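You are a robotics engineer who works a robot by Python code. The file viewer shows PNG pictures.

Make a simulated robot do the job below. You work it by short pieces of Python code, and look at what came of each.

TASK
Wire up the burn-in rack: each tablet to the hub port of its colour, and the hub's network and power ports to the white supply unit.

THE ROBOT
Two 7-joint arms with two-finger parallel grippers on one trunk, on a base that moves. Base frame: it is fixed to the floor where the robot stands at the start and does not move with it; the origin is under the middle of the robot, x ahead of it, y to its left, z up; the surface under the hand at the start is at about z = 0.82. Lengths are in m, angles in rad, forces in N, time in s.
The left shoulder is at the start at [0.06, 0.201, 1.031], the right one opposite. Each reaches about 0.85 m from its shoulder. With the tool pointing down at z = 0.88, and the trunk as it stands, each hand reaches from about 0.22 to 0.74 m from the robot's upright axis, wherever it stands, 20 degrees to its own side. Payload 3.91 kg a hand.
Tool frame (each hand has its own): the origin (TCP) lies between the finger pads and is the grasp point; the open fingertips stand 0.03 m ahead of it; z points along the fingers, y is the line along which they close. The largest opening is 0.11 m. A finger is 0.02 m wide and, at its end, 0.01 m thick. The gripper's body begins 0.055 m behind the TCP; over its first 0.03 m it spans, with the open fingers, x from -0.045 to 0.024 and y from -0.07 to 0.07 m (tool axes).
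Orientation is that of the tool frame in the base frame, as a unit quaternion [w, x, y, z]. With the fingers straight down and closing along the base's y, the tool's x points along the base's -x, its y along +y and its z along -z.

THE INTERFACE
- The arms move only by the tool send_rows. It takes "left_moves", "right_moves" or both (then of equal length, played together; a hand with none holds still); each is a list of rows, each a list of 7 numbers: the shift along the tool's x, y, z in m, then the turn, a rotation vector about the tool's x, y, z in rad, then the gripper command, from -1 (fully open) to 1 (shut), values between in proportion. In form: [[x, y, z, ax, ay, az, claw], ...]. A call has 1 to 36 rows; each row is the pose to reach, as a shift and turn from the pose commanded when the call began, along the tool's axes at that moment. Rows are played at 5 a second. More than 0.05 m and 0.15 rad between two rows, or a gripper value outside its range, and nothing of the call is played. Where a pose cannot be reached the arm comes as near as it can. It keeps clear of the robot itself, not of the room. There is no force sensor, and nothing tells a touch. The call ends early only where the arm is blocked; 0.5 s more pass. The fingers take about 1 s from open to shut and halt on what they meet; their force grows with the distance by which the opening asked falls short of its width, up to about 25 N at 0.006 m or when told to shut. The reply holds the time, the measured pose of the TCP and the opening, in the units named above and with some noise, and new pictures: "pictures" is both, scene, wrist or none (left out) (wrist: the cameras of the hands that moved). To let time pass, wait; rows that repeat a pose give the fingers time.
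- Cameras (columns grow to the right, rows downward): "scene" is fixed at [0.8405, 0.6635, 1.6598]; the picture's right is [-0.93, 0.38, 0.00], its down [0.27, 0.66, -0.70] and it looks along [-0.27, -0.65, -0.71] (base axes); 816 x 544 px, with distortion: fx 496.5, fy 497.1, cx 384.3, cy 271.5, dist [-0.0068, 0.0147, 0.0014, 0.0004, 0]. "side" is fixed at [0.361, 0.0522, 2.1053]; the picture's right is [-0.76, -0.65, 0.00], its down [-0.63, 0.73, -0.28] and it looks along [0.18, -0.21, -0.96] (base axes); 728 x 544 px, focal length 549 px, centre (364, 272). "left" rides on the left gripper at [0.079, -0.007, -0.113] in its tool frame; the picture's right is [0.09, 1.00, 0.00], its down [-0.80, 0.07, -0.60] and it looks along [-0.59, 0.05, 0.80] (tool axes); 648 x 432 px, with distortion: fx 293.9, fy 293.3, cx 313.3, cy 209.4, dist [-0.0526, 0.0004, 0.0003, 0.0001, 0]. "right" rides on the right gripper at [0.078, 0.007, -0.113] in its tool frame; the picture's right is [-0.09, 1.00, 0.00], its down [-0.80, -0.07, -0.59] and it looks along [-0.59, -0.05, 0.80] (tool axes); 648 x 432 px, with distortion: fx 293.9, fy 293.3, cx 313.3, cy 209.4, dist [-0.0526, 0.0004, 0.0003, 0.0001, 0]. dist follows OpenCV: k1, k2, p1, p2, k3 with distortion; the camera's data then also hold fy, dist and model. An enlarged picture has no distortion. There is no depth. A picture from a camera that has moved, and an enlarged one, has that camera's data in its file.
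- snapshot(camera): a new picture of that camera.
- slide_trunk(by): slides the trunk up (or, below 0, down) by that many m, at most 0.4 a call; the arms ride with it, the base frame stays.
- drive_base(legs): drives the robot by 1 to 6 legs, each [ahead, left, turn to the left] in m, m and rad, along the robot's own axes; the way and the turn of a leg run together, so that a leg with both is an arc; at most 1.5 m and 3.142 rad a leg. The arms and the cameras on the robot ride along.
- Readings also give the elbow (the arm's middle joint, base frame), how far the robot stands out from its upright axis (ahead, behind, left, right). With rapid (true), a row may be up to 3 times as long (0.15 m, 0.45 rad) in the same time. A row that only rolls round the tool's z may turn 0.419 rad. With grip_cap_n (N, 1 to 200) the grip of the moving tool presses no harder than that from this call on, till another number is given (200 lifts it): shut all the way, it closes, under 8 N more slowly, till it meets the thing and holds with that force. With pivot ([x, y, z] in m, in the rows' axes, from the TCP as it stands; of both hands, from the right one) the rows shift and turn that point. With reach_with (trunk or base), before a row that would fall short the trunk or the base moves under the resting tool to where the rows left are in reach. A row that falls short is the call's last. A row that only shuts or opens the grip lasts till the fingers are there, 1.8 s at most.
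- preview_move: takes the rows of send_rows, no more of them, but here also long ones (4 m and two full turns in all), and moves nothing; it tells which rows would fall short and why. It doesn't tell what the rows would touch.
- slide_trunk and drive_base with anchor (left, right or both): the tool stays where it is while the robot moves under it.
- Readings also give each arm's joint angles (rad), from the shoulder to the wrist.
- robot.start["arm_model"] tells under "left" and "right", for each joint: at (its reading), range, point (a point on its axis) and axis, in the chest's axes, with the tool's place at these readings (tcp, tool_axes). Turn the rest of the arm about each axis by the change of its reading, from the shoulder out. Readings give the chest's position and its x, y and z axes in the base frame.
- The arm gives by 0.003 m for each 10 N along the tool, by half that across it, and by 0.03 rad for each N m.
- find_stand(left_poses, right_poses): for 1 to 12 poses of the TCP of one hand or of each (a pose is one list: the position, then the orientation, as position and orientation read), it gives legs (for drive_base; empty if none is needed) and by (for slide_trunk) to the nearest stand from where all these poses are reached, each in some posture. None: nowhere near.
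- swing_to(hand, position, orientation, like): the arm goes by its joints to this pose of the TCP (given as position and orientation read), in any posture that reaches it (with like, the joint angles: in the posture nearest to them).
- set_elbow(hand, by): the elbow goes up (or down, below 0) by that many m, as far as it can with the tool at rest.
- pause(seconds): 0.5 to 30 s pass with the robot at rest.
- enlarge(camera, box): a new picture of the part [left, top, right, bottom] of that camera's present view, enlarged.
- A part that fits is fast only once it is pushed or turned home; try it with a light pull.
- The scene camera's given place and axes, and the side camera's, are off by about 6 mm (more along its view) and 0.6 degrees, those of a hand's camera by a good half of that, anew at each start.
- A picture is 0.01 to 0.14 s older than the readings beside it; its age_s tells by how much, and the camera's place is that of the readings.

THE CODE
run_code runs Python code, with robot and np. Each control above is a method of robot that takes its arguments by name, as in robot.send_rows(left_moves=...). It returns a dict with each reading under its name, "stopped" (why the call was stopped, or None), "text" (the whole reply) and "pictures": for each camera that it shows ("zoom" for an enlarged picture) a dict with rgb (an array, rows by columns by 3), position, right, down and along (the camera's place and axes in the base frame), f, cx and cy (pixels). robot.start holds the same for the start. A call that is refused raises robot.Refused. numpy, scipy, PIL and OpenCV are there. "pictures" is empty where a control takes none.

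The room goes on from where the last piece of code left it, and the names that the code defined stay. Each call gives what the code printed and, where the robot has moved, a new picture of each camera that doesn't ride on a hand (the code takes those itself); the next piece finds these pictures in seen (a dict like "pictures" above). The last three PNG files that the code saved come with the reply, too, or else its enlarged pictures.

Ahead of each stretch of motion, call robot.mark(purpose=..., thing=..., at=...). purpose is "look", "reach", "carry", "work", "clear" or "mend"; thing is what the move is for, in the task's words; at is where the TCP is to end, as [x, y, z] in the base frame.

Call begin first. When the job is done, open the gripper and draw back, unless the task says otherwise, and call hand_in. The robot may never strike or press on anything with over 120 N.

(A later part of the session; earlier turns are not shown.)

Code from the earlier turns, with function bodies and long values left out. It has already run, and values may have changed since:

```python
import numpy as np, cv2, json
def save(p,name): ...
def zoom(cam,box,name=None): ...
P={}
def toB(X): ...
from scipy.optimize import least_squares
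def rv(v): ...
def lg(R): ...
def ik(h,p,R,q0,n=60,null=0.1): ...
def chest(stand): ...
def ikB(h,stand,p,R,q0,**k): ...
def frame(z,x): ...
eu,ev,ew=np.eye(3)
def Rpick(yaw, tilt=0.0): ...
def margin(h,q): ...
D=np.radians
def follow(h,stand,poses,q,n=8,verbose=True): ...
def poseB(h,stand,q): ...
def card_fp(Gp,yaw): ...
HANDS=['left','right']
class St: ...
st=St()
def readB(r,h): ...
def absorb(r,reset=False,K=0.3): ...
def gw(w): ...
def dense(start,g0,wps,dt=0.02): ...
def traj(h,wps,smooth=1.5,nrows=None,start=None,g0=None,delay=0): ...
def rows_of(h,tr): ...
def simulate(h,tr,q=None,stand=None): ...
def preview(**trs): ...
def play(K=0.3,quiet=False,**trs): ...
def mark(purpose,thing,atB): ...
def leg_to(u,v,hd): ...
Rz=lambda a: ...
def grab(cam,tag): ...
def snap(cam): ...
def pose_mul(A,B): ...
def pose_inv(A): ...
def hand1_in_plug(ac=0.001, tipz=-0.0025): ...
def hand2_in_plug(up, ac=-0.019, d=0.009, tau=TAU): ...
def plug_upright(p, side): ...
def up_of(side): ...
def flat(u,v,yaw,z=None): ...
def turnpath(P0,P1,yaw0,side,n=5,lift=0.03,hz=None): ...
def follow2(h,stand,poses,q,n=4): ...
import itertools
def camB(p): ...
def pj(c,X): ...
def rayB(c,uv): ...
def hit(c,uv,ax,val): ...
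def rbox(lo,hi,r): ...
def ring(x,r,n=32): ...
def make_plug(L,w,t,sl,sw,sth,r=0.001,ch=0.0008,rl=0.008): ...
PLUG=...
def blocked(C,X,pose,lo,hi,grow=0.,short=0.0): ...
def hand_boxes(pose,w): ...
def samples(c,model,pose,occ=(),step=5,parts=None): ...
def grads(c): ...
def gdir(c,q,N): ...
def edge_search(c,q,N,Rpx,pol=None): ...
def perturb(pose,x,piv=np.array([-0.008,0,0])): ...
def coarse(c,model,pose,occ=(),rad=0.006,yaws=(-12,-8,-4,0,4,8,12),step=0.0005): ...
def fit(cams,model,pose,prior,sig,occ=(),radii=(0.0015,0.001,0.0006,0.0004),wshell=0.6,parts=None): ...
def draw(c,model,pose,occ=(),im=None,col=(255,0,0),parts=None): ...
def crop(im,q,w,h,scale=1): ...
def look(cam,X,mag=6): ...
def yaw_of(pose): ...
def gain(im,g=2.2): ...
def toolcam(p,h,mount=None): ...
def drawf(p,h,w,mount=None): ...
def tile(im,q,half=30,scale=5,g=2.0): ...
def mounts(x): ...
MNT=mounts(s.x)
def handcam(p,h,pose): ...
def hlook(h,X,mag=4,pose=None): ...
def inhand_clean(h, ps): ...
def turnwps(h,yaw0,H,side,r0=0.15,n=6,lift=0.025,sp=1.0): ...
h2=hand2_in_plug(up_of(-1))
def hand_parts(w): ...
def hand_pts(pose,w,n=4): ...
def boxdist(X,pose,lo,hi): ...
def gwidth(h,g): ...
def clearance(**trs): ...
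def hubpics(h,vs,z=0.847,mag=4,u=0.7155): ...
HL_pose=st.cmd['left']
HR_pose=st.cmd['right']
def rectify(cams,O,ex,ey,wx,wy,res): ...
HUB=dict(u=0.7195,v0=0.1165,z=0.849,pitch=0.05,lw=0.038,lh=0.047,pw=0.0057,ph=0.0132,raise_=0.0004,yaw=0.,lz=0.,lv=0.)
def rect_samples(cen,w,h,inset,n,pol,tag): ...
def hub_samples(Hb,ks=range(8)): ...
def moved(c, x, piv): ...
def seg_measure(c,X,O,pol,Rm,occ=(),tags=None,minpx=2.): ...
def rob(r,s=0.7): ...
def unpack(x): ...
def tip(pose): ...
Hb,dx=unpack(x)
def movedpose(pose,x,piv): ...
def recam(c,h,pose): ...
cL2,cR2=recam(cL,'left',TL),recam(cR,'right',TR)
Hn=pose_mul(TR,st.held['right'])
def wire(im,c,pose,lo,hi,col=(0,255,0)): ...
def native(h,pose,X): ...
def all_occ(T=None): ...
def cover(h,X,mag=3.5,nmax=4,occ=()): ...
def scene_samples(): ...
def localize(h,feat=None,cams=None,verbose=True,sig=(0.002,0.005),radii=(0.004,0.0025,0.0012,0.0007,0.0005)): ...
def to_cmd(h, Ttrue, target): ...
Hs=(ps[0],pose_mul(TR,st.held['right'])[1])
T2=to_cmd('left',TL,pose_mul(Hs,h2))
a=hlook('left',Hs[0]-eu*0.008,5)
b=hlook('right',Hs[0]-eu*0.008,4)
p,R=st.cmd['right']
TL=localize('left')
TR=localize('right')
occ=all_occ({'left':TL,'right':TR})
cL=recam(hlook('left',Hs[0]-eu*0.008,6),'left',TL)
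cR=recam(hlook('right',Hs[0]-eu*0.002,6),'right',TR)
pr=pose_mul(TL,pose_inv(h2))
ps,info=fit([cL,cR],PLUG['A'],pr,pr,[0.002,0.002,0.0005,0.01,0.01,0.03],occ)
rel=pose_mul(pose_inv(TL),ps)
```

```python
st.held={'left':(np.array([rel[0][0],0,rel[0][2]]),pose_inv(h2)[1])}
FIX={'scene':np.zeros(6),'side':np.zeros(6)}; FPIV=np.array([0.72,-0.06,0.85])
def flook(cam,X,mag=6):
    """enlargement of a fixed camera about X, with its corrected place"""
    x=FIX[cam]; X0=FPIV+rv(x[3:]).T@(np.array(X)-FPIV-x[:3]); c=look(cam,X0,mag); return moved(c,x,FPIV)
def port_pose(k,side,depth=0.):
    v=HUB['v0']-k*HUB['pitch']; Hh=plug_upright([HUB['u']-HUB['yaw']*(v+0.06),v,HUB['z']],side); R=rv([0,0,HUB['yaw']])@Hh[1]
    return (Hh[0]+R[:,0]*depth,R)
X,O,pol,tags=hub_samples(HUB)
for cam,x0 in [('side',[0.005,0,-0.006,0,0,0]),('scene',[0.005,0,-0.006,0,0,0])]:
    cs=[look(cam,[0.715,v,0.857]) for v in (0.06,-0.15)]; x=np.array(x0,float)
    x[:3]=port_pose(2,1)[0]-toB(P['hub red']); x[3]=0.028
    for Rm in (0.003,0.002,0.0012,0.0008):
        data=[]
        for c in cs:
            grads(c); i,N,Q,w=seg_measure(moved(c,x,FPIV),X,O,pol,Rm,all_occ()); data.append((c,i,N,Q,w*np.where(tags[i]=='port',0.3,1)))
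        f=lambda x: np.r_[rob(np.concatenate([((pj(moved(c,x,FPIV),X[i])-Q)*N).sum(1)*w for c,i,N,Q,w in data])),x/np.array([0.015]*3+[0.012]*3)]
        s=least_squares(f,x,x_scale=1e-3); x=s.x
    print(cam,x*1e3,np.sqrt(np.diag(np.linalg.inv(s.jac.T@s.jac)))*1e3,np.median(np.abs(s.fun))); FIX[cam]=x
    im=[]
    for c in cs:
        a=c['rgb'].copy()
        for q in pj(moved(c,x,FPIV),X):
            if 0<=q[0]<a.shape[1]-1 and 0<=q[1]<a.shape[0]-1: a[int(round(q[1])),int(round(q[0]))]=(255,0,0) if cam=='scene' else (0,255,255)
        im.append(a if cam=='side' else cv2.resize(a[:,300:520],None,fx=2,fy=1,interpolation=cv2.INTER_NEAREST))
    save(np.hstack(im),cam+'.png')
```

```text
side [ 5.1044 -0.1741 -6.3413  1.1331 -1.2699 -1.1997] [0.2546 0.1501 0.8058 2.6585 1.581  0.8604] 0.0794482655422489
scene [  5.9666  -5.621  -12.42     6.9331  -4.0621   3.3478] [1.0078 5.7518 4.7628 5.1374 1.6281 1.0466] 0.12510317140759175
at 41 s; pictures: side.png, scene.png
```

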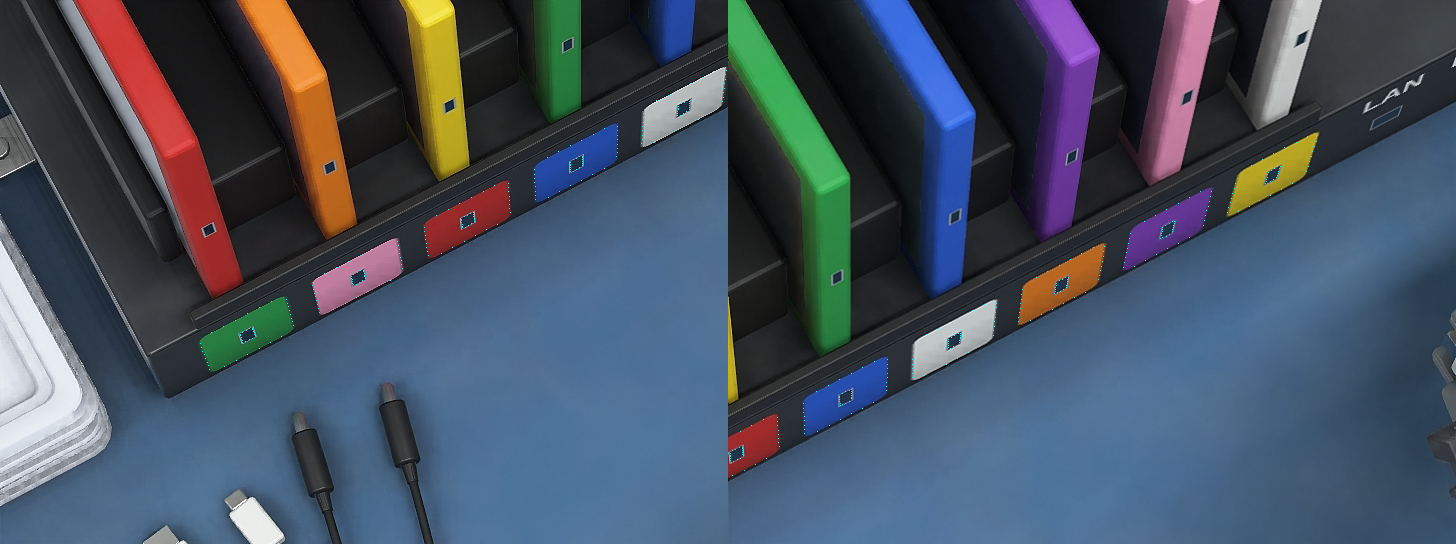

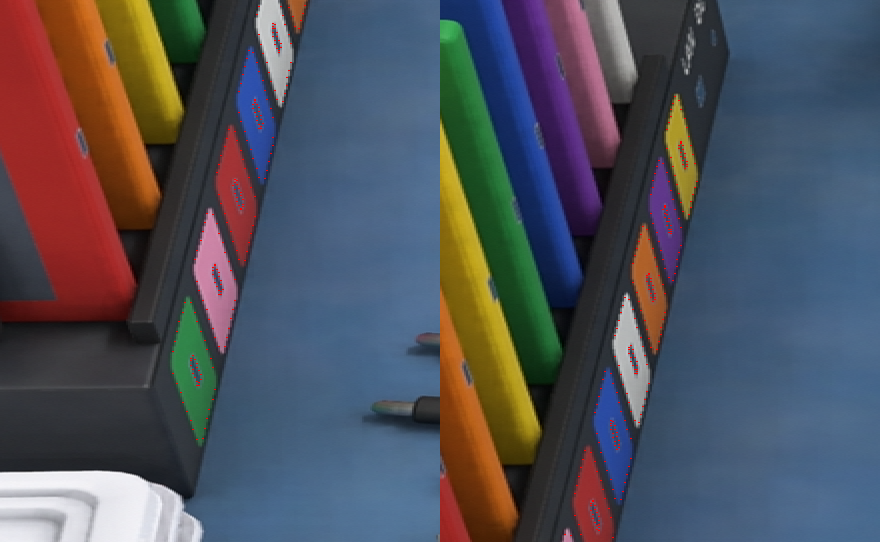

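```python
ZT=0.8192
def find_flat(kind,u,v,yaw,cams=('side',),rad=0.008,show=None):
    m=PLUG[kind]; ps=flat(u,v,D(yaw),ZT+m['t']/2); cs=[flook(k,ps[0]) for k in cams]
    ps=coarse(cs[0],m,ps,rad=rad); ps,info=fit(cs,m,ps,ps,[0.003,0.003,3e-4,0.02,0.02,0.1])
    print(' found',kind,ps[0],'yaw %.1f'%yaw_of(ps),info['n'],info['med'])
    if show is not None: show+=[crop(draw(c,m,ps),pj(c,ps[0]-ps[1][:,0]*0.008)[0],160,144,2) for c in cs]
    return ps
sh=[]; K8=find_flat('A',0.440,-0.590,-153,show=sh)
def unturn(h,side,target,yaw1,back=0.05,zmin=0.905,r0=0.5,n=6,g=None):
    """picker: draw back from the hand-over, roll upright and turn to stand over target (tool pose), plug yaw yaw1 (unwrapped)"""
    p,R=st.cmd[h]; p0=p-R[:,2]*back; R1=hand1_in_plug()[1]; out=[(p0,R,None,0.8)]
    for s in np.linspace(0,1,n+1)[1:]:
        roll=-side*np.pi/2*(1-np.clip(s/(1-r0+1e-9),0,1)); pp=p0+(target[0]-p0)*s; pp[2]=max(pp[2],zmin)+0.035*np.sin(np.pi*s)
        out.append((pp,rv([0,0,yaw1*s])@rv([roll,0,0])@R1,g))
    out[-1]=(target[0],target[1],g); return out
h1=hand1_in_plug(0.001,-0.0022)
pk=pose_mul(flat(K8[0][0],K8[0][1],D(yaw_of(K8)),ZT+0.004),h1); pre=(pk[0]+[0,0,0.045],pk[1])
trR=traj('right',unturn('right',-1,pre,D(yaw_of(K8)),r0=0.45))
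def tool_for(h,plugpose): return pose_mul(plugpose,pose_inv(st.held[h]))
A=to_cmd('left',TL,tool_for('left',port_pose(7,-1,-0.009-0.008)))
trL=traj('left',[(A[0]+[-0.03,0,0.012],A[1],None,0.7),(A[0],A[1],None,0.4)],delay=3)
print(simulate('right',trR),simulate('left',trL),clearance(right=trR,left=trL))
pv=preview(right=trR,left=trL); print(pv); assert 'every row' in pv
mark('carry','USB cable for the yellow tablet, hub plug',A[0])
play(K=0,right=trR,left=trL)
TL=localize('left'); pr=pose_mul(TL,st.held['left']); occ=all_occ({'left':TL,'right':st.cmd['right']})
cL=recam(hlook('left',pr[0],6),'left',TL); cS=flook('scene',pr[0])
pp=port_pose(7,-1); print('by the hand',pose_mul(pose_inv(pp),pr)[0]*1e3,lg(pp[1].T@pr[1])*1e3)
save(np.hstack([draw(cL,PLUG['A'],pr,occ),crop(draw(cS,PLUG['A'],pr,occ),pj(cS,pr[0])[0],216,144,3)]),'t.png')
```

```text
found A [ 0.4399 -0.5908  0.8232] yaw -136.7 [39] [0.49]
{'rows': 26, 'err': np.float64(0.0), 'margin': np.float64(0.56), 'dq': np.float64(0.26), 'q': array([ 0.84, -0.08,  0.39,  2.03, -0.33,  1.05,  2.08])} {'rows': 10, 'err': np.float64(0.0), 'margin': np.float64(0.84), 'dq': np.float64(0.06), 'q': array([-0.62,  0.75, -0.04,  1.6 , -0.89,  0.71,  1.18])} {'hands': (0.0041, 0), 'l:table': (0.0177, 25), 'l:hub': (0.0151, 25)}
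every row is in reach
t=47.0 right at [ 0.4386 -0.592   0.8945] err mm [-0.5 -0.5 -1.5] mrad [-1.1  1.7  1.9] w 0.0301 q [ 0.8  -0.08  0.35  2.03 -0.33  1.05  2.08]
t=47.0 left at [ 0.6752 -0.2372  0.8694] err mm [-1.1  1.   1.3] mrad [-1.   1.9  0.5] w 0.0069 q [-0.63  0.74 -0.04  1.6  -0.88  0.71  1.18]
 loc left n 196 med 0.24 dx [-1.53  0.93  1.02 -1.4   3.74  0.91] sd [0.25 0.08 0.16 0.71 2.06 0.91]
by the hand [-16.2126   1.0208   0.0918] [-2.6393  3.6351  1.4419]
Traceback (most recent call last):
  File "code37", line 30, in <module>
    save(np.hstack([draw(cL,PLUG['A'],pr,occ),crop(draw(cS,PLUG['A'],pr,occ),pj(cS,pr[0])[0],216,144,3)]),'t.png')
         ~~~~~~~~~^^^^^^^^^^^^^^^^^^^^^^^^^^^^^^^^^^^^^^^^^^^^^^^^^^^^^^^^^^^^^^^^^^^^^^^^^^^^^^^^^^^^^^^
ValueError: all the input array dimensions except for the concatenation axis must match exactly, but along dimension 0, the array at index 0 has size 436 and the array at index 1 has size 432
at 47 s; pictures: scene, side, 168_zoom.png, 169_zoom.png, 170_zoom.png
```

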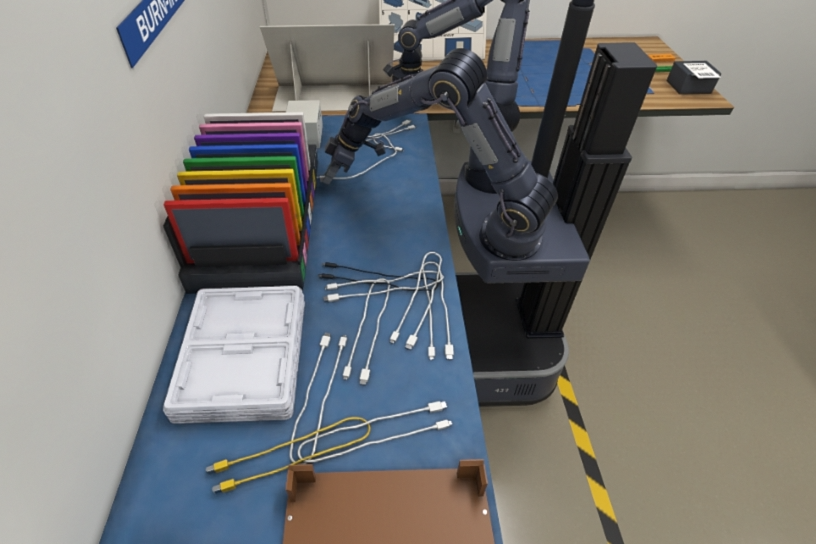

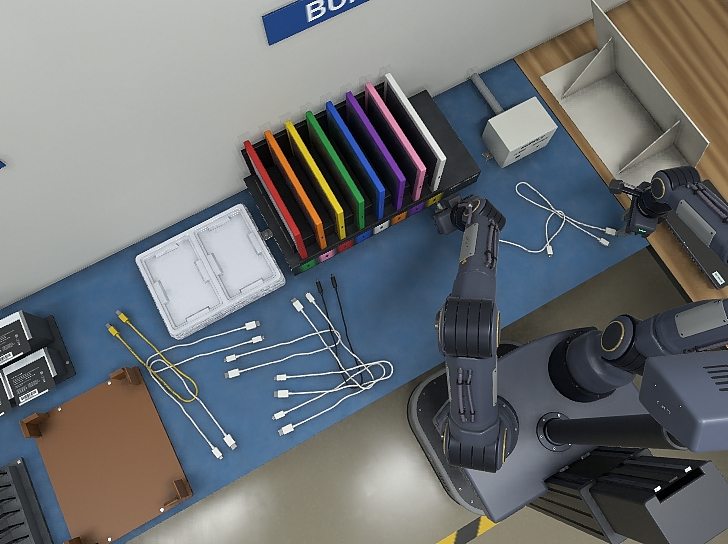

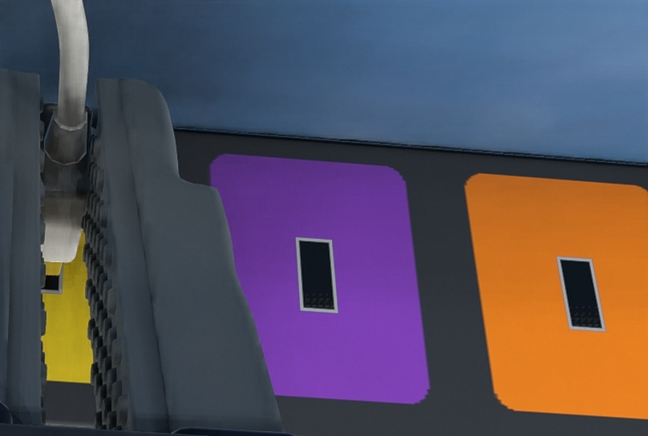

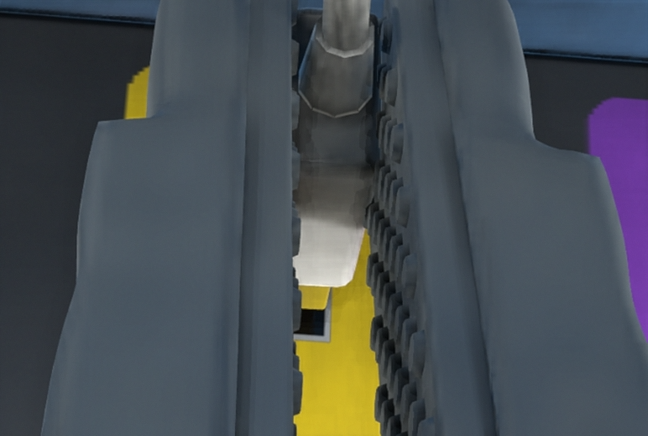

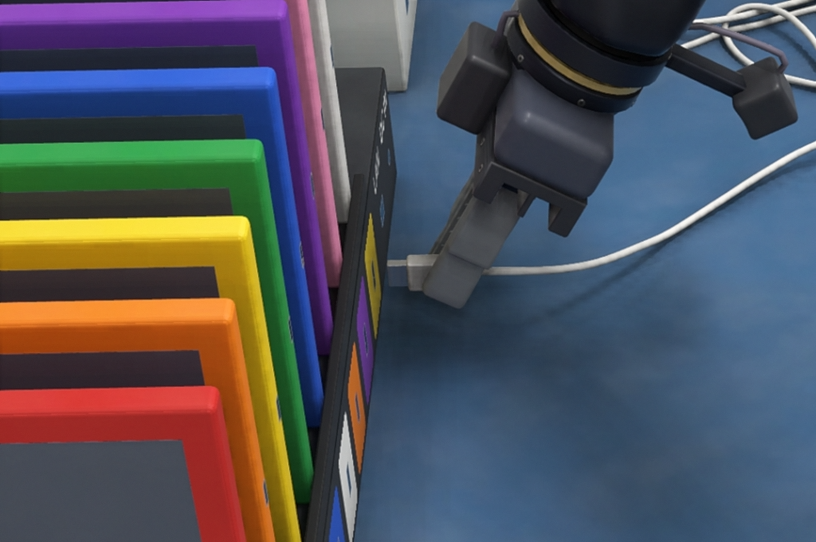

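```python
def montage(ims,name='t.png'):
    h=max(i.shape[0] for i in ims); save(np.hstack([cv2.copyMakeBorder(np.ascontiguousarray(i),0,h-i.shape[0],0,2,cv2.BORDER_CONSTANT) for i in ims]),name)
_samples=samples
def samples(c,model,pose,occ=(),step=5,parts=None): return _samples(c,model,pose,occ,min(step,c.get('step',5)),parts)
cL['step']=2; cS['step']=2.5
ps,info=fit([cL,cS],PLUG['A'],pr,pr,[0.001,0.001,0.0003,0.005,0.005,0.015],occ,radii=(0.001,0.0007,0.0005,0.0004),wshell=1.0)
e=pose_mul(pose_inv(pp),ps); print('fit',e[0]*1e3,lg(e[1])*1e3,info); print('in tool',pose_mul(pose_inv(TL),ps)[0],st.held['left'][0])
def show2(cL,cS,ps,occ,model,pp=None):
    a=draw(cL,model,ps,occ); b=draw(cS,model,ps,occ)
    return [crop(a,pj(cL,ps[0]+ps[1][:,0]*0.004)[0],200,200,2.5),crop(b,pj(cS,ps[0])[0],110,84,6)]
montage(show2(cL,cS,ps,occ,PLUG['A']))
```

```text
fit [-16.3291   0.5985   0.0781] [-1.5011  7.3163 17.0925] {'n': [37, 45], 'med': [0.26, 0.54], 'sd': array([ 0.18,  0.11,  0.06,  4.91,  4.18, 10.34])}
in tool [-0.0171  0.      0.0314] [-0.0174  0.      0.0311]
at 47 s; pictures: t.png
```

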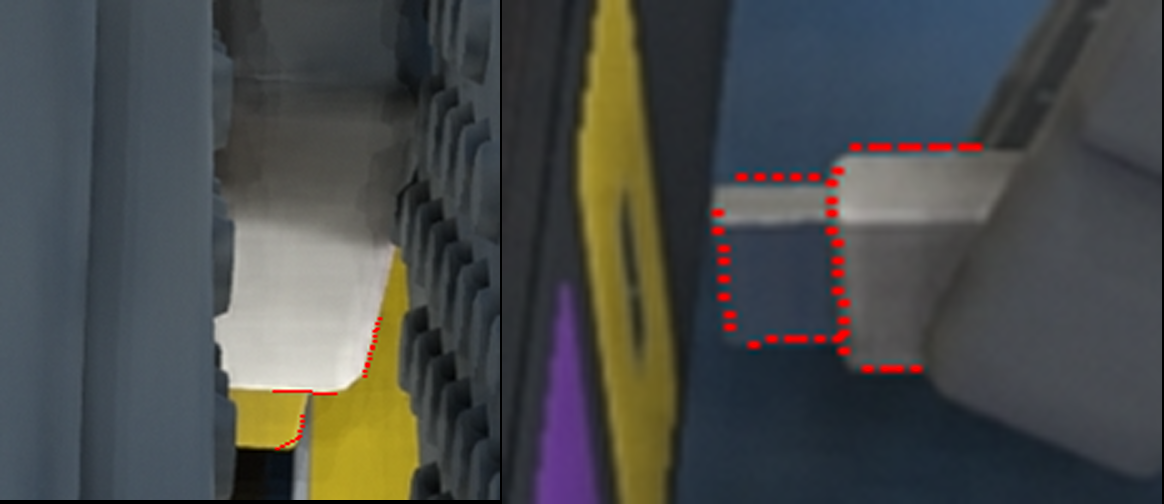

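```python
def drawport(c,im,ks):
    X=hub_samples(HUB,ks)[0]; 
    return pj(c,X)
def zcrop(c,im,cen,w,h,s,pts=None):
    x=int(np.clip(cen[0]-w/2,0,im.shape[1]-w)); y=int(np.clip(cen[1]-h/2,0,im.shape[0]-h)); o=cv2.resize(im[y:y+h,x:x+w],None,fx=s,fy=s,interpolation=cv2.INTER_CUBIC)
    for P_,col in pts or []:
        for q in pj(c,P_): cv2.circle(o,(int(round((q[0]-x+0.5)*s-0.5)),int(round((q[1]-y+0.5)*s-0.5))),1,col,-1)
    return o
def plugpts(c,model,ps,occ): X=samples(c,model,ps,occ,step=4)[0]; return X@ps[1].T+ps[0]
Xp=hub_samples(HUB,[6,7])[0]
montage([zcrop(cL,cL['rgb'],pj(cL,ps[0]+eu*0.008)[0],130,130,4,[(Xp,(0,255,0)),(plugpts(cL,PLUG['A'],ps,occ),(255,0,0))]),
         zcrop(cS,cS['rgb'],pj(cS,ps[0]+eu*0.008)[0],90,130,5,[(Xp,(0,255,0)),(plugpts(cS,PLUG['A'],ps,occ),(255,0,0))])])
```

```text
at 47 s; pictures: t.png
```

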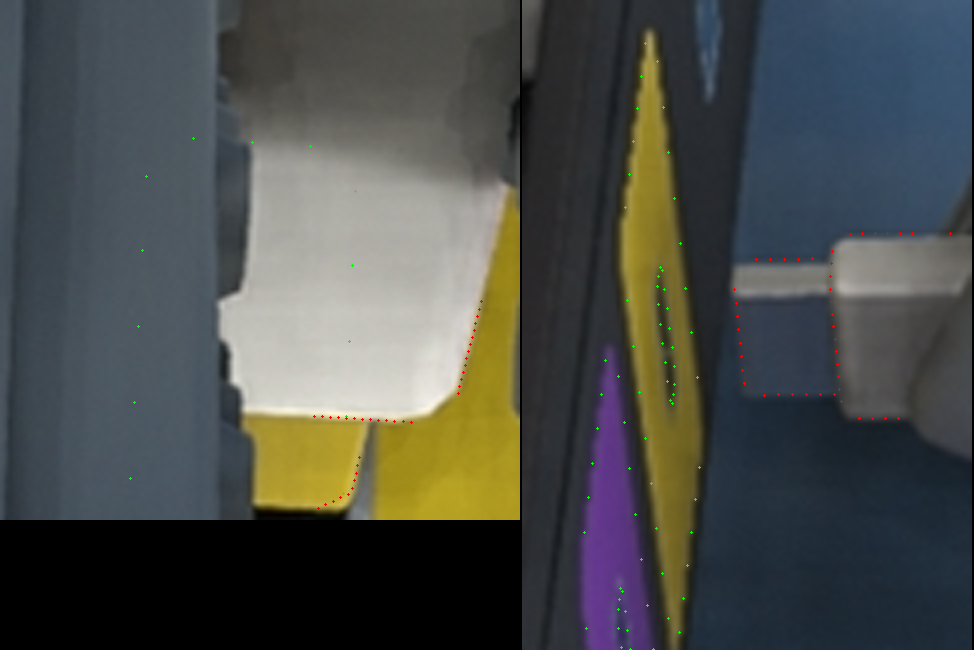

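```python
st.held['left']=(np.array([-0.0171,0,0.0314]),st.held['left'][1])
p,R=st.cmd['left']; ax=pp[1][:,0]
corr=-pp[1][:,1]*0.00055-pp[1][:,2]*0.00005
mark('work','USB cable for the yellow tablet, hub plug',p+corr+ax*0.018)
play(K=0,left=traj('left',[(p+corr+ax*0.003,R,None,0.12),(p+corr+ax*(0.0073+0.0025),R,None,0.1)],smooth=1))
def check(h,pp,model,dep,cam='scene',name='t.png'):
    T=localize(h); pr=pose_mul(T,st.held[h]); occ=all_occ({**st.cmd,h:T})+[(pp,[0,-0.05,-0.05],[0.05,0.05,0.05])]
    cH=recam(hlook(h,pr[0],6),h,T); cS=flook(cam,pr[0]); cH['step']=2; cS['step']=2.5
    ps,info=fit([cH,cS],model,pr,pr,[0.0015,0.001,0.0004,0.005,0.005,0.02],occ,radii=(0.001,0.0007,0.0005,0.0004),wshell=1.0)
    e0=pose_mul(pose_inv(pp),pr); e=pose_mul(pose_inv(pp),ps)
    print(' plug by hand mm',np.round(e0[0]*1e3,2),'by fit',np.round(e[0]*1e3,2),'mrad',np.round(lg(e[1])*1e3),'n',info['n'],info['med'],'expected a %.1f'%(dep*1e3))
    Xp=scene_samples()[0]
    if name: montage([zcrop(cH,cH['rgb'],pj(cH,ps[0]+eu*0.004)[0],200,200,2,[(plugpts(cH,model,ps,occ),(255,0,0))]),zcrop(cS,cS['rgb'],pj(cS,ps[0])[0],120,100,4,[(plugpts(cS,model,ps,occ),(255,0,0))])],name)
    return T,ps,e
TL,ps,e=check('left',pp,PLUG['A'],-0.0065)
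```

```text
t=48.1 left at [ 0.6849 -0.2387  0.8684] err mm [-1.2 -0.7  0.8] mrad [-0.1  4.6  3.2] w 0.0069 q [-0.61  0.76 -0.04  1.57 -0.87  0.72  1.15]
 loc left n 162 med 0.26 dx [-3.01  0.84  0.94 -1.05  5.23  0.42] sd [0.3  0.11 0.18 0.82 2.25 1.16]
 plug by hand mm [-7.96 -0.05  0.14] by fit [-8.33  0.02  0.16] mrad [-1.  5. -0.] n [31, 35] [0.26, 0.68] expected a -6.5
at 48 s; pictures: scene, side, t.png
```

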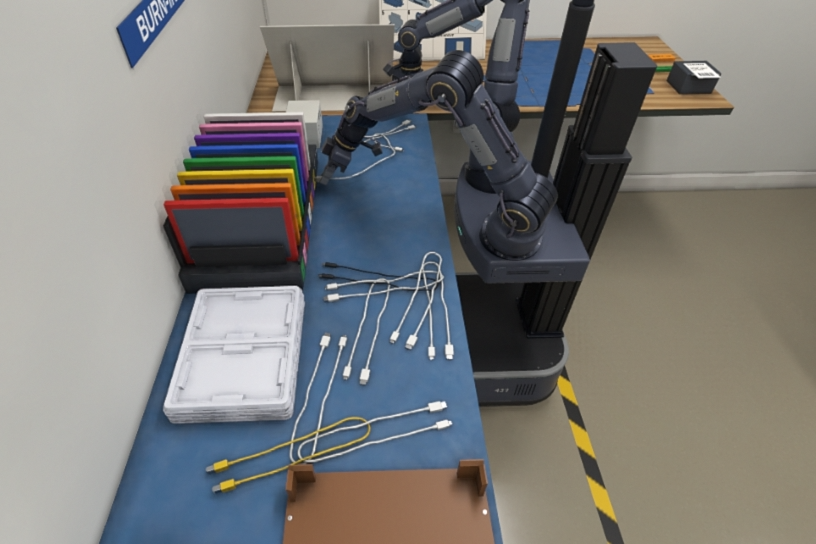

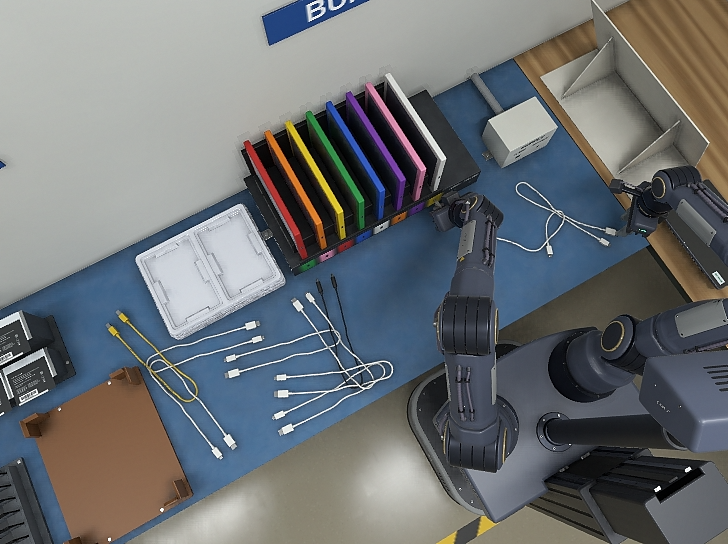

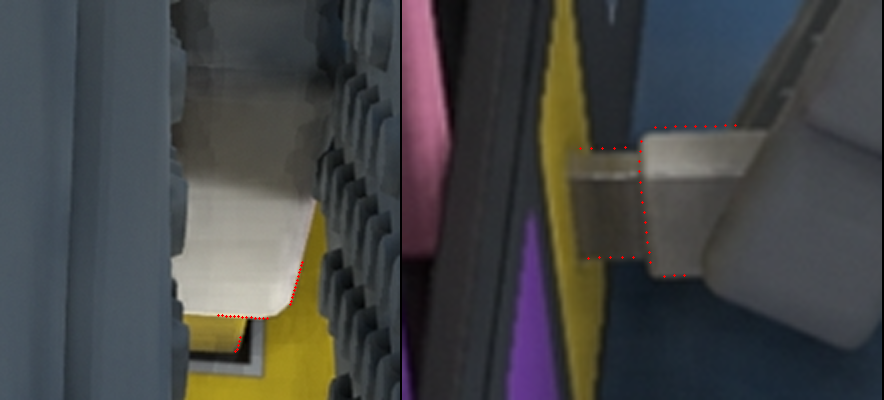

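```python
p,R=st.cmd['left']
play(K=0,left=traj('left',[(p+ax*0.0025,R,None,0.06)],smooth=0.5))
TL,ps,e=check('left',pp,PLUG['A'],-0.004)
```

```text
t=48.7 left at [ 0.6852 -0.2383  0.8681] err mm [-3.4 -0.3  0.5] mrad [0.5 9.2 5.7] w 0.0069 q [-0.61  0.77 -0.04  1.56 -0.86  0.73  1.14]
 loc left n 169 med 0.25 dx [-3.53  0.76  1.02 -1.24  8.84  2.  ] sd [0.28 0.11 0.17 0.76 2.1  1.06]
 plug by hand mm [-5.96 -0.02  0.19] by fit [-6.21  0.02  0.23] mrad [-2.  5. -1.] n [27, 33] [0.18, 0.52] expected a -4.0
at 49 s; pictures: scene, side, t.png
```

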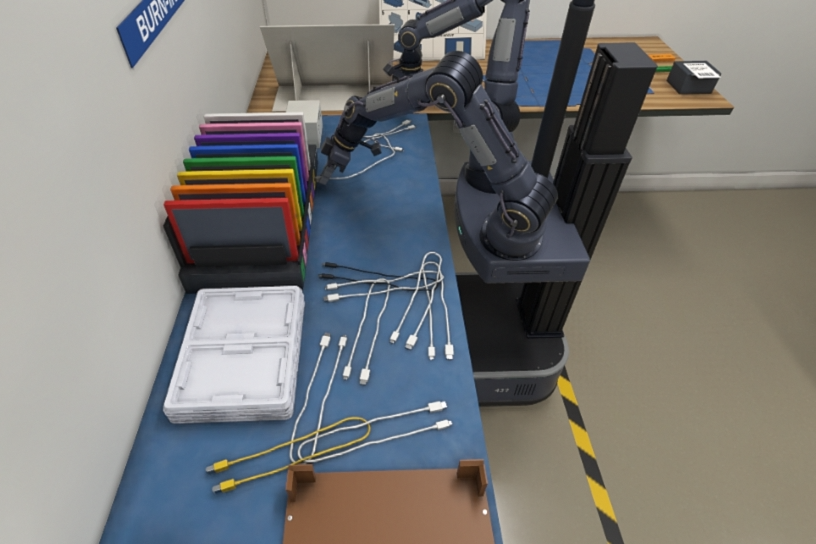

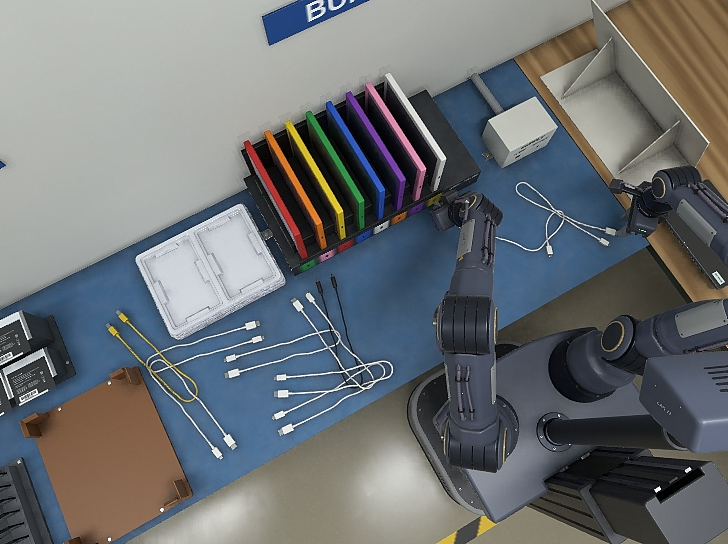

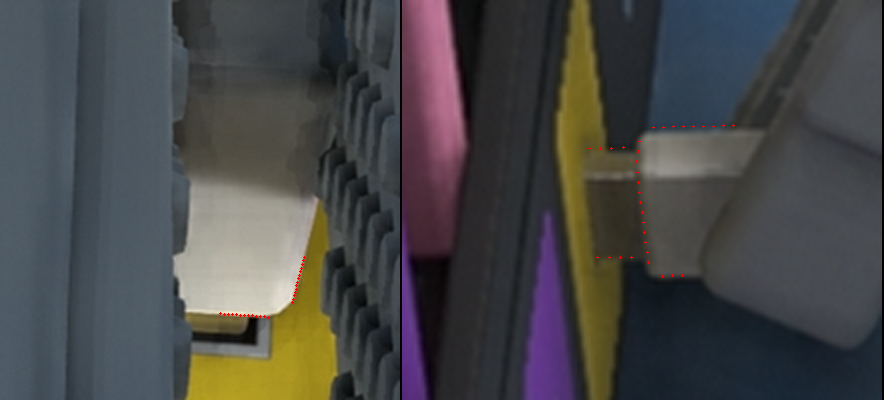

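```python
p,R=st.cmd['left']
play(K=0,left=traj('left',[(p+ax*0.008,R,None,0.08)],smooth=0.5))
TL,ps,e=check('left',pp,PLUG['A'],0.004)
```

```text
t=49.6 left at [ 0.6913 -0.2383  0.8689] err mm [-5.2 -0.3  1.3] mrad [ 2.6 11.5  4.3] w 0.0069 q [-0.6   0.78 -0.03  1.53 -0.86  0.73  1.12]
 loc left n 58 med 0.21 dx [ 4.37  2.64 -2.53 -1.37  0.04  0.04] sd [0.46 0.29 0.22 1.2  4.15 2.2 ]
 plug by hand mm [ 9.9  -3.43 -1.62] by fit [ 9.9  -3.46 -1.62] mrad [-3.  3.  5.] n [1] [0.1] expected a 4.0
at 50 s; pictures: scene, side, t.png
```

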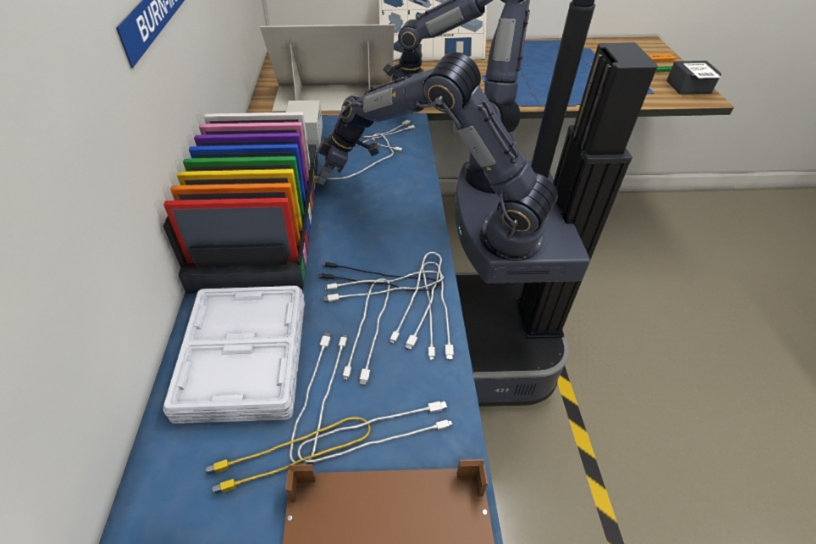

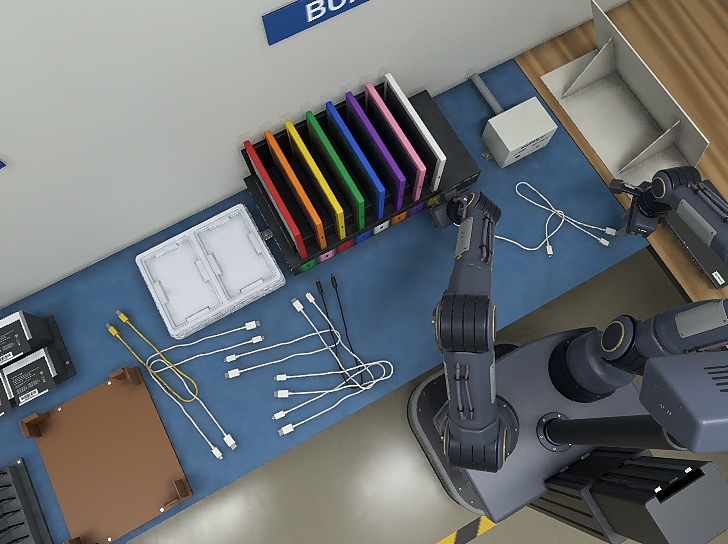

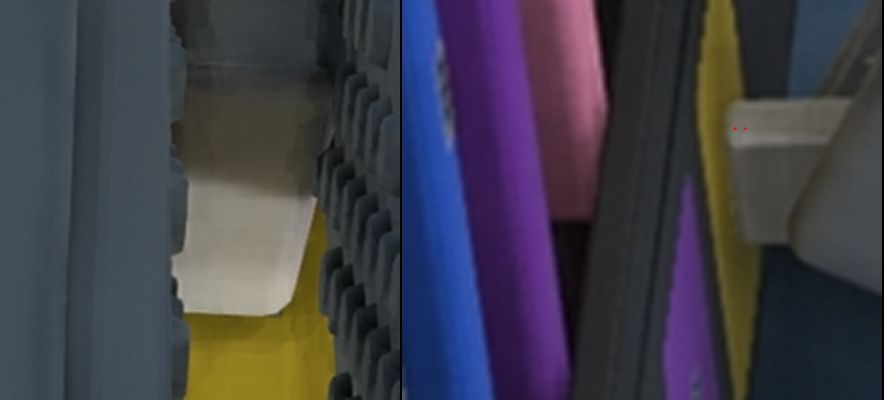

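```python
def localize(h,feat=None,cams=None,verbose=True,sig=(0.003,0.005),radii=(0.002,0.0012,0.0007,0.0005),rad=0.007):
    X,O,pol,tags=feat or scene_samples(); occ=all_occ(); pose=st.cmd[h]; pv=tip(pose)
    x0=np.r_[0.7*(tip(st.meas[h])-pv),0.7*lg(st.meas[h][1]@pose[1].T)]
    cams=cams or cover(h,X,occ=occ); x=x0.copy()
    # coarse search across the line of sight
    g=np.arange(-rad,rad+1e-9,0.001); A_,B_=[a.ravel() for a in np.meshgrid(g,g)]; Rc=cams[0]['R']; off=A_[:,None]*Rc[:,0]+B_[:,None]*Rc[:,1]; sc=np.zeros(len(off))
    for c in cams:
        cm=moved(c,x,pv); i,N,Q,w=seg_measure(cm,X,O,pol,0.004,occ); k=tags[i]!='port'; i,N=i[k],N[k]
        if not len(i): continue
        b=dict(rgb=c['rgb'],sig=max(1.5,0.0006*c['f']/np.linalg.norm(X[i].mean(0)-cm['C'])))
        q=pj(cm,(X[i][None]-off[:,None]).reshape(-1,3)).reshape(len(off),len(i),2); gg=gdir(b,q,N[None])
        m=np.linalg.norm(gg,axis=2)*np.where(gg.sum(2)*pol[i][None]<0,0.1,1); sc+=np.sqrt(m).sum(1)
    x[:3]+=off[sc.argmax()]
    for Rm in radii:
        data=[]
        for c in cams:
            grads(c); i,N,Q,w=seg_measure(moved(c,x,pv),X,O,pol,Rm,occ)
            if Rm>0.0015: w=w*np.where(tags[i]=='port',0.2,1)
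            if len(i): data.append((c,i,N,Q,w))
        def res(x):
            r=np.concatenate([((pj(moved(c,x,pv),X[i])-Q)*N).sum(1)*w for c,i,N,Q,w in data])
            return np.r_[rob(r/(1.0 if Rm<0.0015 else 3)),(x-x0)/np.array([sig[0]]*3+[sig[1]]*3)]
        s=least_squares(res,x,x_scale=1e-3); x=s.x
    sd=np.sqrt(np.diag(np.linalg.inv(s.jac.T@s.jac)))
    if verbose: print(' loc',h,'n',len(s.fun)-6,'med %.2f'%np.median(np.abs(s.fun[:-6])),'dx',np.round(x*1e3,1),'sd',np.round(sd[:3]*1e3,2))
    st.loccams=[moved(c,x,pv) for c in cams]; st.locq=(len(s.fun)-6,np.median(np.abs(s.fun[:-6])),x,sd)
    return movedpose(pose,x,pv)
for c in st.loccams: pass
TL,ps,e=check('left',pp,PLUG['A'],0.004)
```

```text
loc left n 174 med 0.27 dx [-6.   0.7  0.9 -0.3 12.2  2.2] sd [0.24 0.1  0.12]
 plug by hand mm [-0.36 -0.19  0.21] by fit [-0.36 -0.74  0.12] mrad [-2.  5. -6.] n [13, 14] [0.04, 0.26] expected a 4.0
at 50 s; pictures: t.png
```

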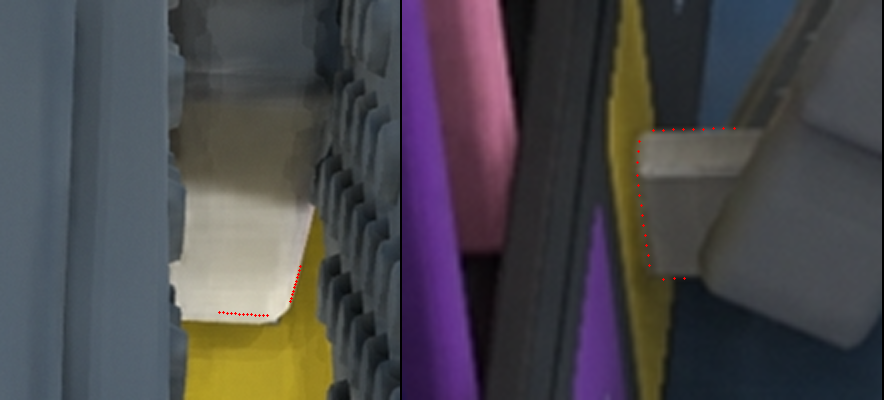

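```python
p,R=st.cmd['left']
play(K=0,left=traj('left',[(p-ax*0.0055,R,None,0.1)],smooth=0.5))
TL,ps,e=check('left',pp,PLUG['A'],-0.0015,name=None)
def see_flat(h,kind,guess,rad=0.006,mag=4.5,zsig=0.002,show=None):
    m=PLUG[kind]; c=hlook(h,guess[0]-guess[1][:,0]*0.006,mag); occ=all_occ()
    ps=coarse(c,m,guess,occ,rad=rad); ps,info=fit([c],m,ps,ps,[0.003,0.003,zsig,0.03,0.03,0.1],occ)
    print(' seen',kind,ps[0],'yaw %.1f'%yaw_of(ps),'tilt',np.round(np.degrees([np.arcsin(ps[1][2,0]),np.arcsin(ps[1][2,1])]),1),info['n'],info['med'],'z over table %.4f'%(ps[0][2]-ZT))
    if show is not None: show.append(draw(c,m,ps,occ))
    return ps
sh=[]; g=find_flat('A',K8[0][0],K8[0][1],yaw_of(K8)); K8=see_flat('right','A',g,show=sh)
montage(sh+[snap('right')['rgb']])
```

```text
t=50.3 left at [ 0.6913 -0.2381  0.8687] err mm [ 0.2 -0.1  1.1] mrad [-0.1  4.6  3.2] w 0.0069 q [-0.6   0.77 -0.04  1.55 -0.87  0.72  1.13]
 loc left n 160 med 0.26 dx [-0.2  0.9  0.6 -2.5  5.5  0.9] sd [0.29 0.12 0.18]
 plug by hand mm [-0.11 -0.36  0.05] by fit [-0.11 -0.79  0.  ] mrad [-4.  3. -1.] n [14, 14] [0.12, 0.47] expected a -1.5
 found A [ 0.44   -0.591   0.8232] yaw -135.9 [36] [0.61]
 seen A [ 0.4377 -0.5911  0.8233] yaw -136.1 tilt [ 0.6 -0. ] [115] [0.32] z over table 0.0041
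at 50 s; pictures: scene, side, t.png
```

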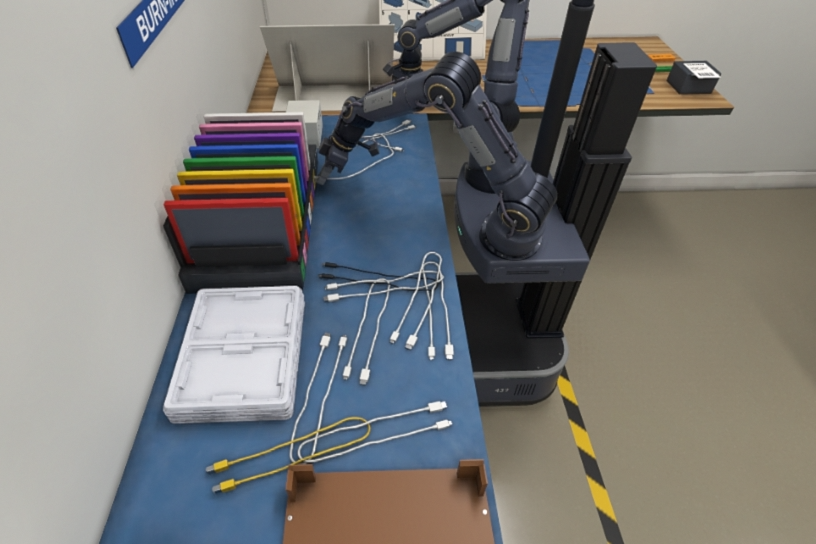

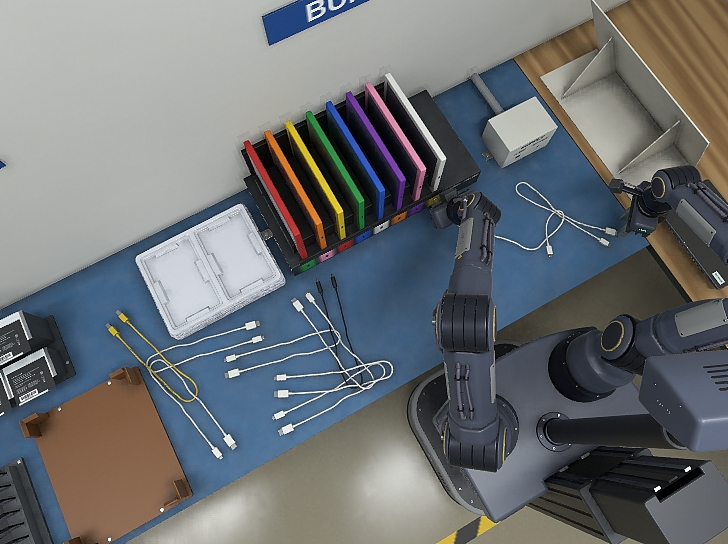

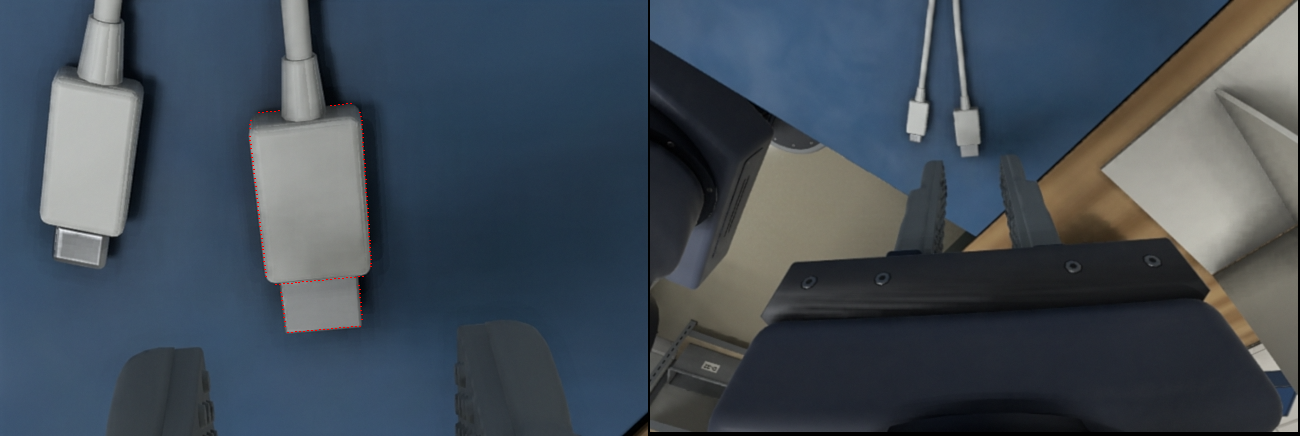

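```python
def other(h): return 'left' if h=='right' else 'right'
def plug_box(pp,m): return (pp,[-m['L']-0.03,-m['w']/2,-m['t']/2],[0,m['w']/2,m['t']/2])
def pick(h,kind,ps,thing,ac=0.001,clear=0.0016,also=None,zc=None):
    m=PLUG[kind]; zc=ps[0][2]+0.0005 if zc is None else zc
    assert abs(zc-m['t']/2-ZT)<0.003, zc
    PLW=(np.r_[ps[0][:2],zc],rv([0,0,D(yaw_of(ps))])); pk=pose_mul(PLW,hand1_in_plug(ac,-m['t']/2+clear))
    mark('reach',thing,pk[0])
    trs={h:traj(h,[(pk[0]+[0,0,0.02],pk[1],None,0.6),(pk[0],pk[1],None,0.3)])}
    if also: trs[other(h)]=also
    cl=clearance(**trs); print(cl); assert min(v[0] for v in cl.values())>0.0002
    play(K=0,**trs)
    occ=all_occ(); c=hlook(h,PLW[0]-PLW[1][:,0]*0.006,5); p2,info=fit([c],m,PLW,PLW,[0.002,0.002,0.002,0.02,0.02,0.05],occ)
    rel=pose_mul(pose_inv(st.cmd[h]),p2)[0]; print(' before closing, in tool',rel*1e3,info['n'],info['med'])
    if not(abs(rel[1])<0.003 and abs(rel[0]-ac)<0.002): montage([draw(c,m,p2,occ)]); raise RuntimeError('plug not where expected')
    p,R=st.cmd[h]; play(K=0,**{h:[(p,R,1.0)]})
    occ=all_occ(); c=hlook(h,PLW[0]-PLW[1][:,0]*0.006,5); g=pose_mul(st.cmd[h],(np.array([rel[0],0,rel[2]]),pose_inv(hand1_in_plug())[1]))
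    p3,info=fit([c],m,g,g,[0.002,0.0005,0.001,0.02,0.02,0.02],occ)
    st.held={h:inhand_clean(h,p3)}; st.held[h][0][2]-=0.0004
    print(' gripped, in tool',st.held[h][0]*1e3,info['n'],info['med']); assert abs(st.w[h]-m['w']+0.0009)<0.001
    return draw(c,m,p3,occ)
def release_traj(h,to,w=0.03,back=0.035):
    p,R=st.cmd[h]
    return [(p,R,gw(w))]*3+traj(h,[(p-R[:,2]*back,R,None,0.7)]+to,g0=gw(w))
H=plug_upright([0.60,-0.19,0.925],-1); T2=pose_mul(H,h2)
mark('clear','USB cable for the yellow tablet, hub plug',T2[0]-T2[1][:,2]*0.08)
p,R=st.cmd['left']; play(K=0,left=[(p,R,gw(0.03))])
st.plugged.append(plug_box(pp,PLUG['A']))
trL=traj('left',[(p-R[:,2]*0.035,R,None,0.8),(T2[0]-T2[1][:,2]*0.08,T2[1])])
im=pick('right','A',K8,'USB cable for the purple tablet, hub plug',also=trL)
cS=flook('scene',pp[0]); ps,info=fit([cS],PLUG['A'],pp,pp,[0.002,1e-4,1e-4,0.005,0.01,0.01],[(pp,[0,-0.05,-0.05],[0.05,0.05,0.05])]); print(pose_mul(pose_inv(pp),ps)[0]*1e3,info)
montage([im,zcrop(cS,cS['rgb'],pj(cS,pp[0]-eu*0.01)[0],150,108,4,[(plugpts(cS,PLUG['A'],pp,[]),(255,0,0))])])
```

```text
t=51.3 left at [ 0.6897 -0.2382  0.868 ] err mm [-1.4 -0.2  0.4] mrad [0.4 4.7 1.3] w 0.0300 q [-0.61  0.77 -0.04  1.55 -0.87  0.72  1.13]
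{'r:table': (0.002, 4), 'l:table': (0.0248, 0), 'l:hub': (0.0046, 0), 'l:tablets': (0.0202, 0)}
t=53.4 right at [ 0.4376 -0.5914  0.8514] err mm [ 0.6  0.3 -0. ] mrad [3.4 2.1 0.8] w 0.0301 q [ 0.81  0.    0.33  2.1  -0.39  0.91  2.12]
t=53.4 left at [ 0.5298 -0.1892  1.0134] err mm [-0.7  0.8  0.9] mrad [-2.1 -3.2  0.7] w 0.0300 q [-0.78  0.21  0.07  1.86 -0.73  1.07  1.11]
 before closing, in tool [ 0.3898  1.2877 27.8445] [155] [0.2]
t=54.1 right at [ 0.4375 -0.5919  0.8517] err mm [ 0.5 -0.1  0.3] mrad [3.4 2.1 0.8] w 0.0153 q [ 0.81  0.    0.33  2.1  -0.39  0.91  2.12]
 gripped, in tool [ 0.9817  0.     27.6715] [115] [0.19]
[ 0.2462 -0.0218 -0.0151] {'n': [20], 'med': [0.5], 'sd': array([0.48, 0.09, 0.1 , 5.  , 9.85, 9.65])}
at 54 s; pictures: scene, side, t.png
```

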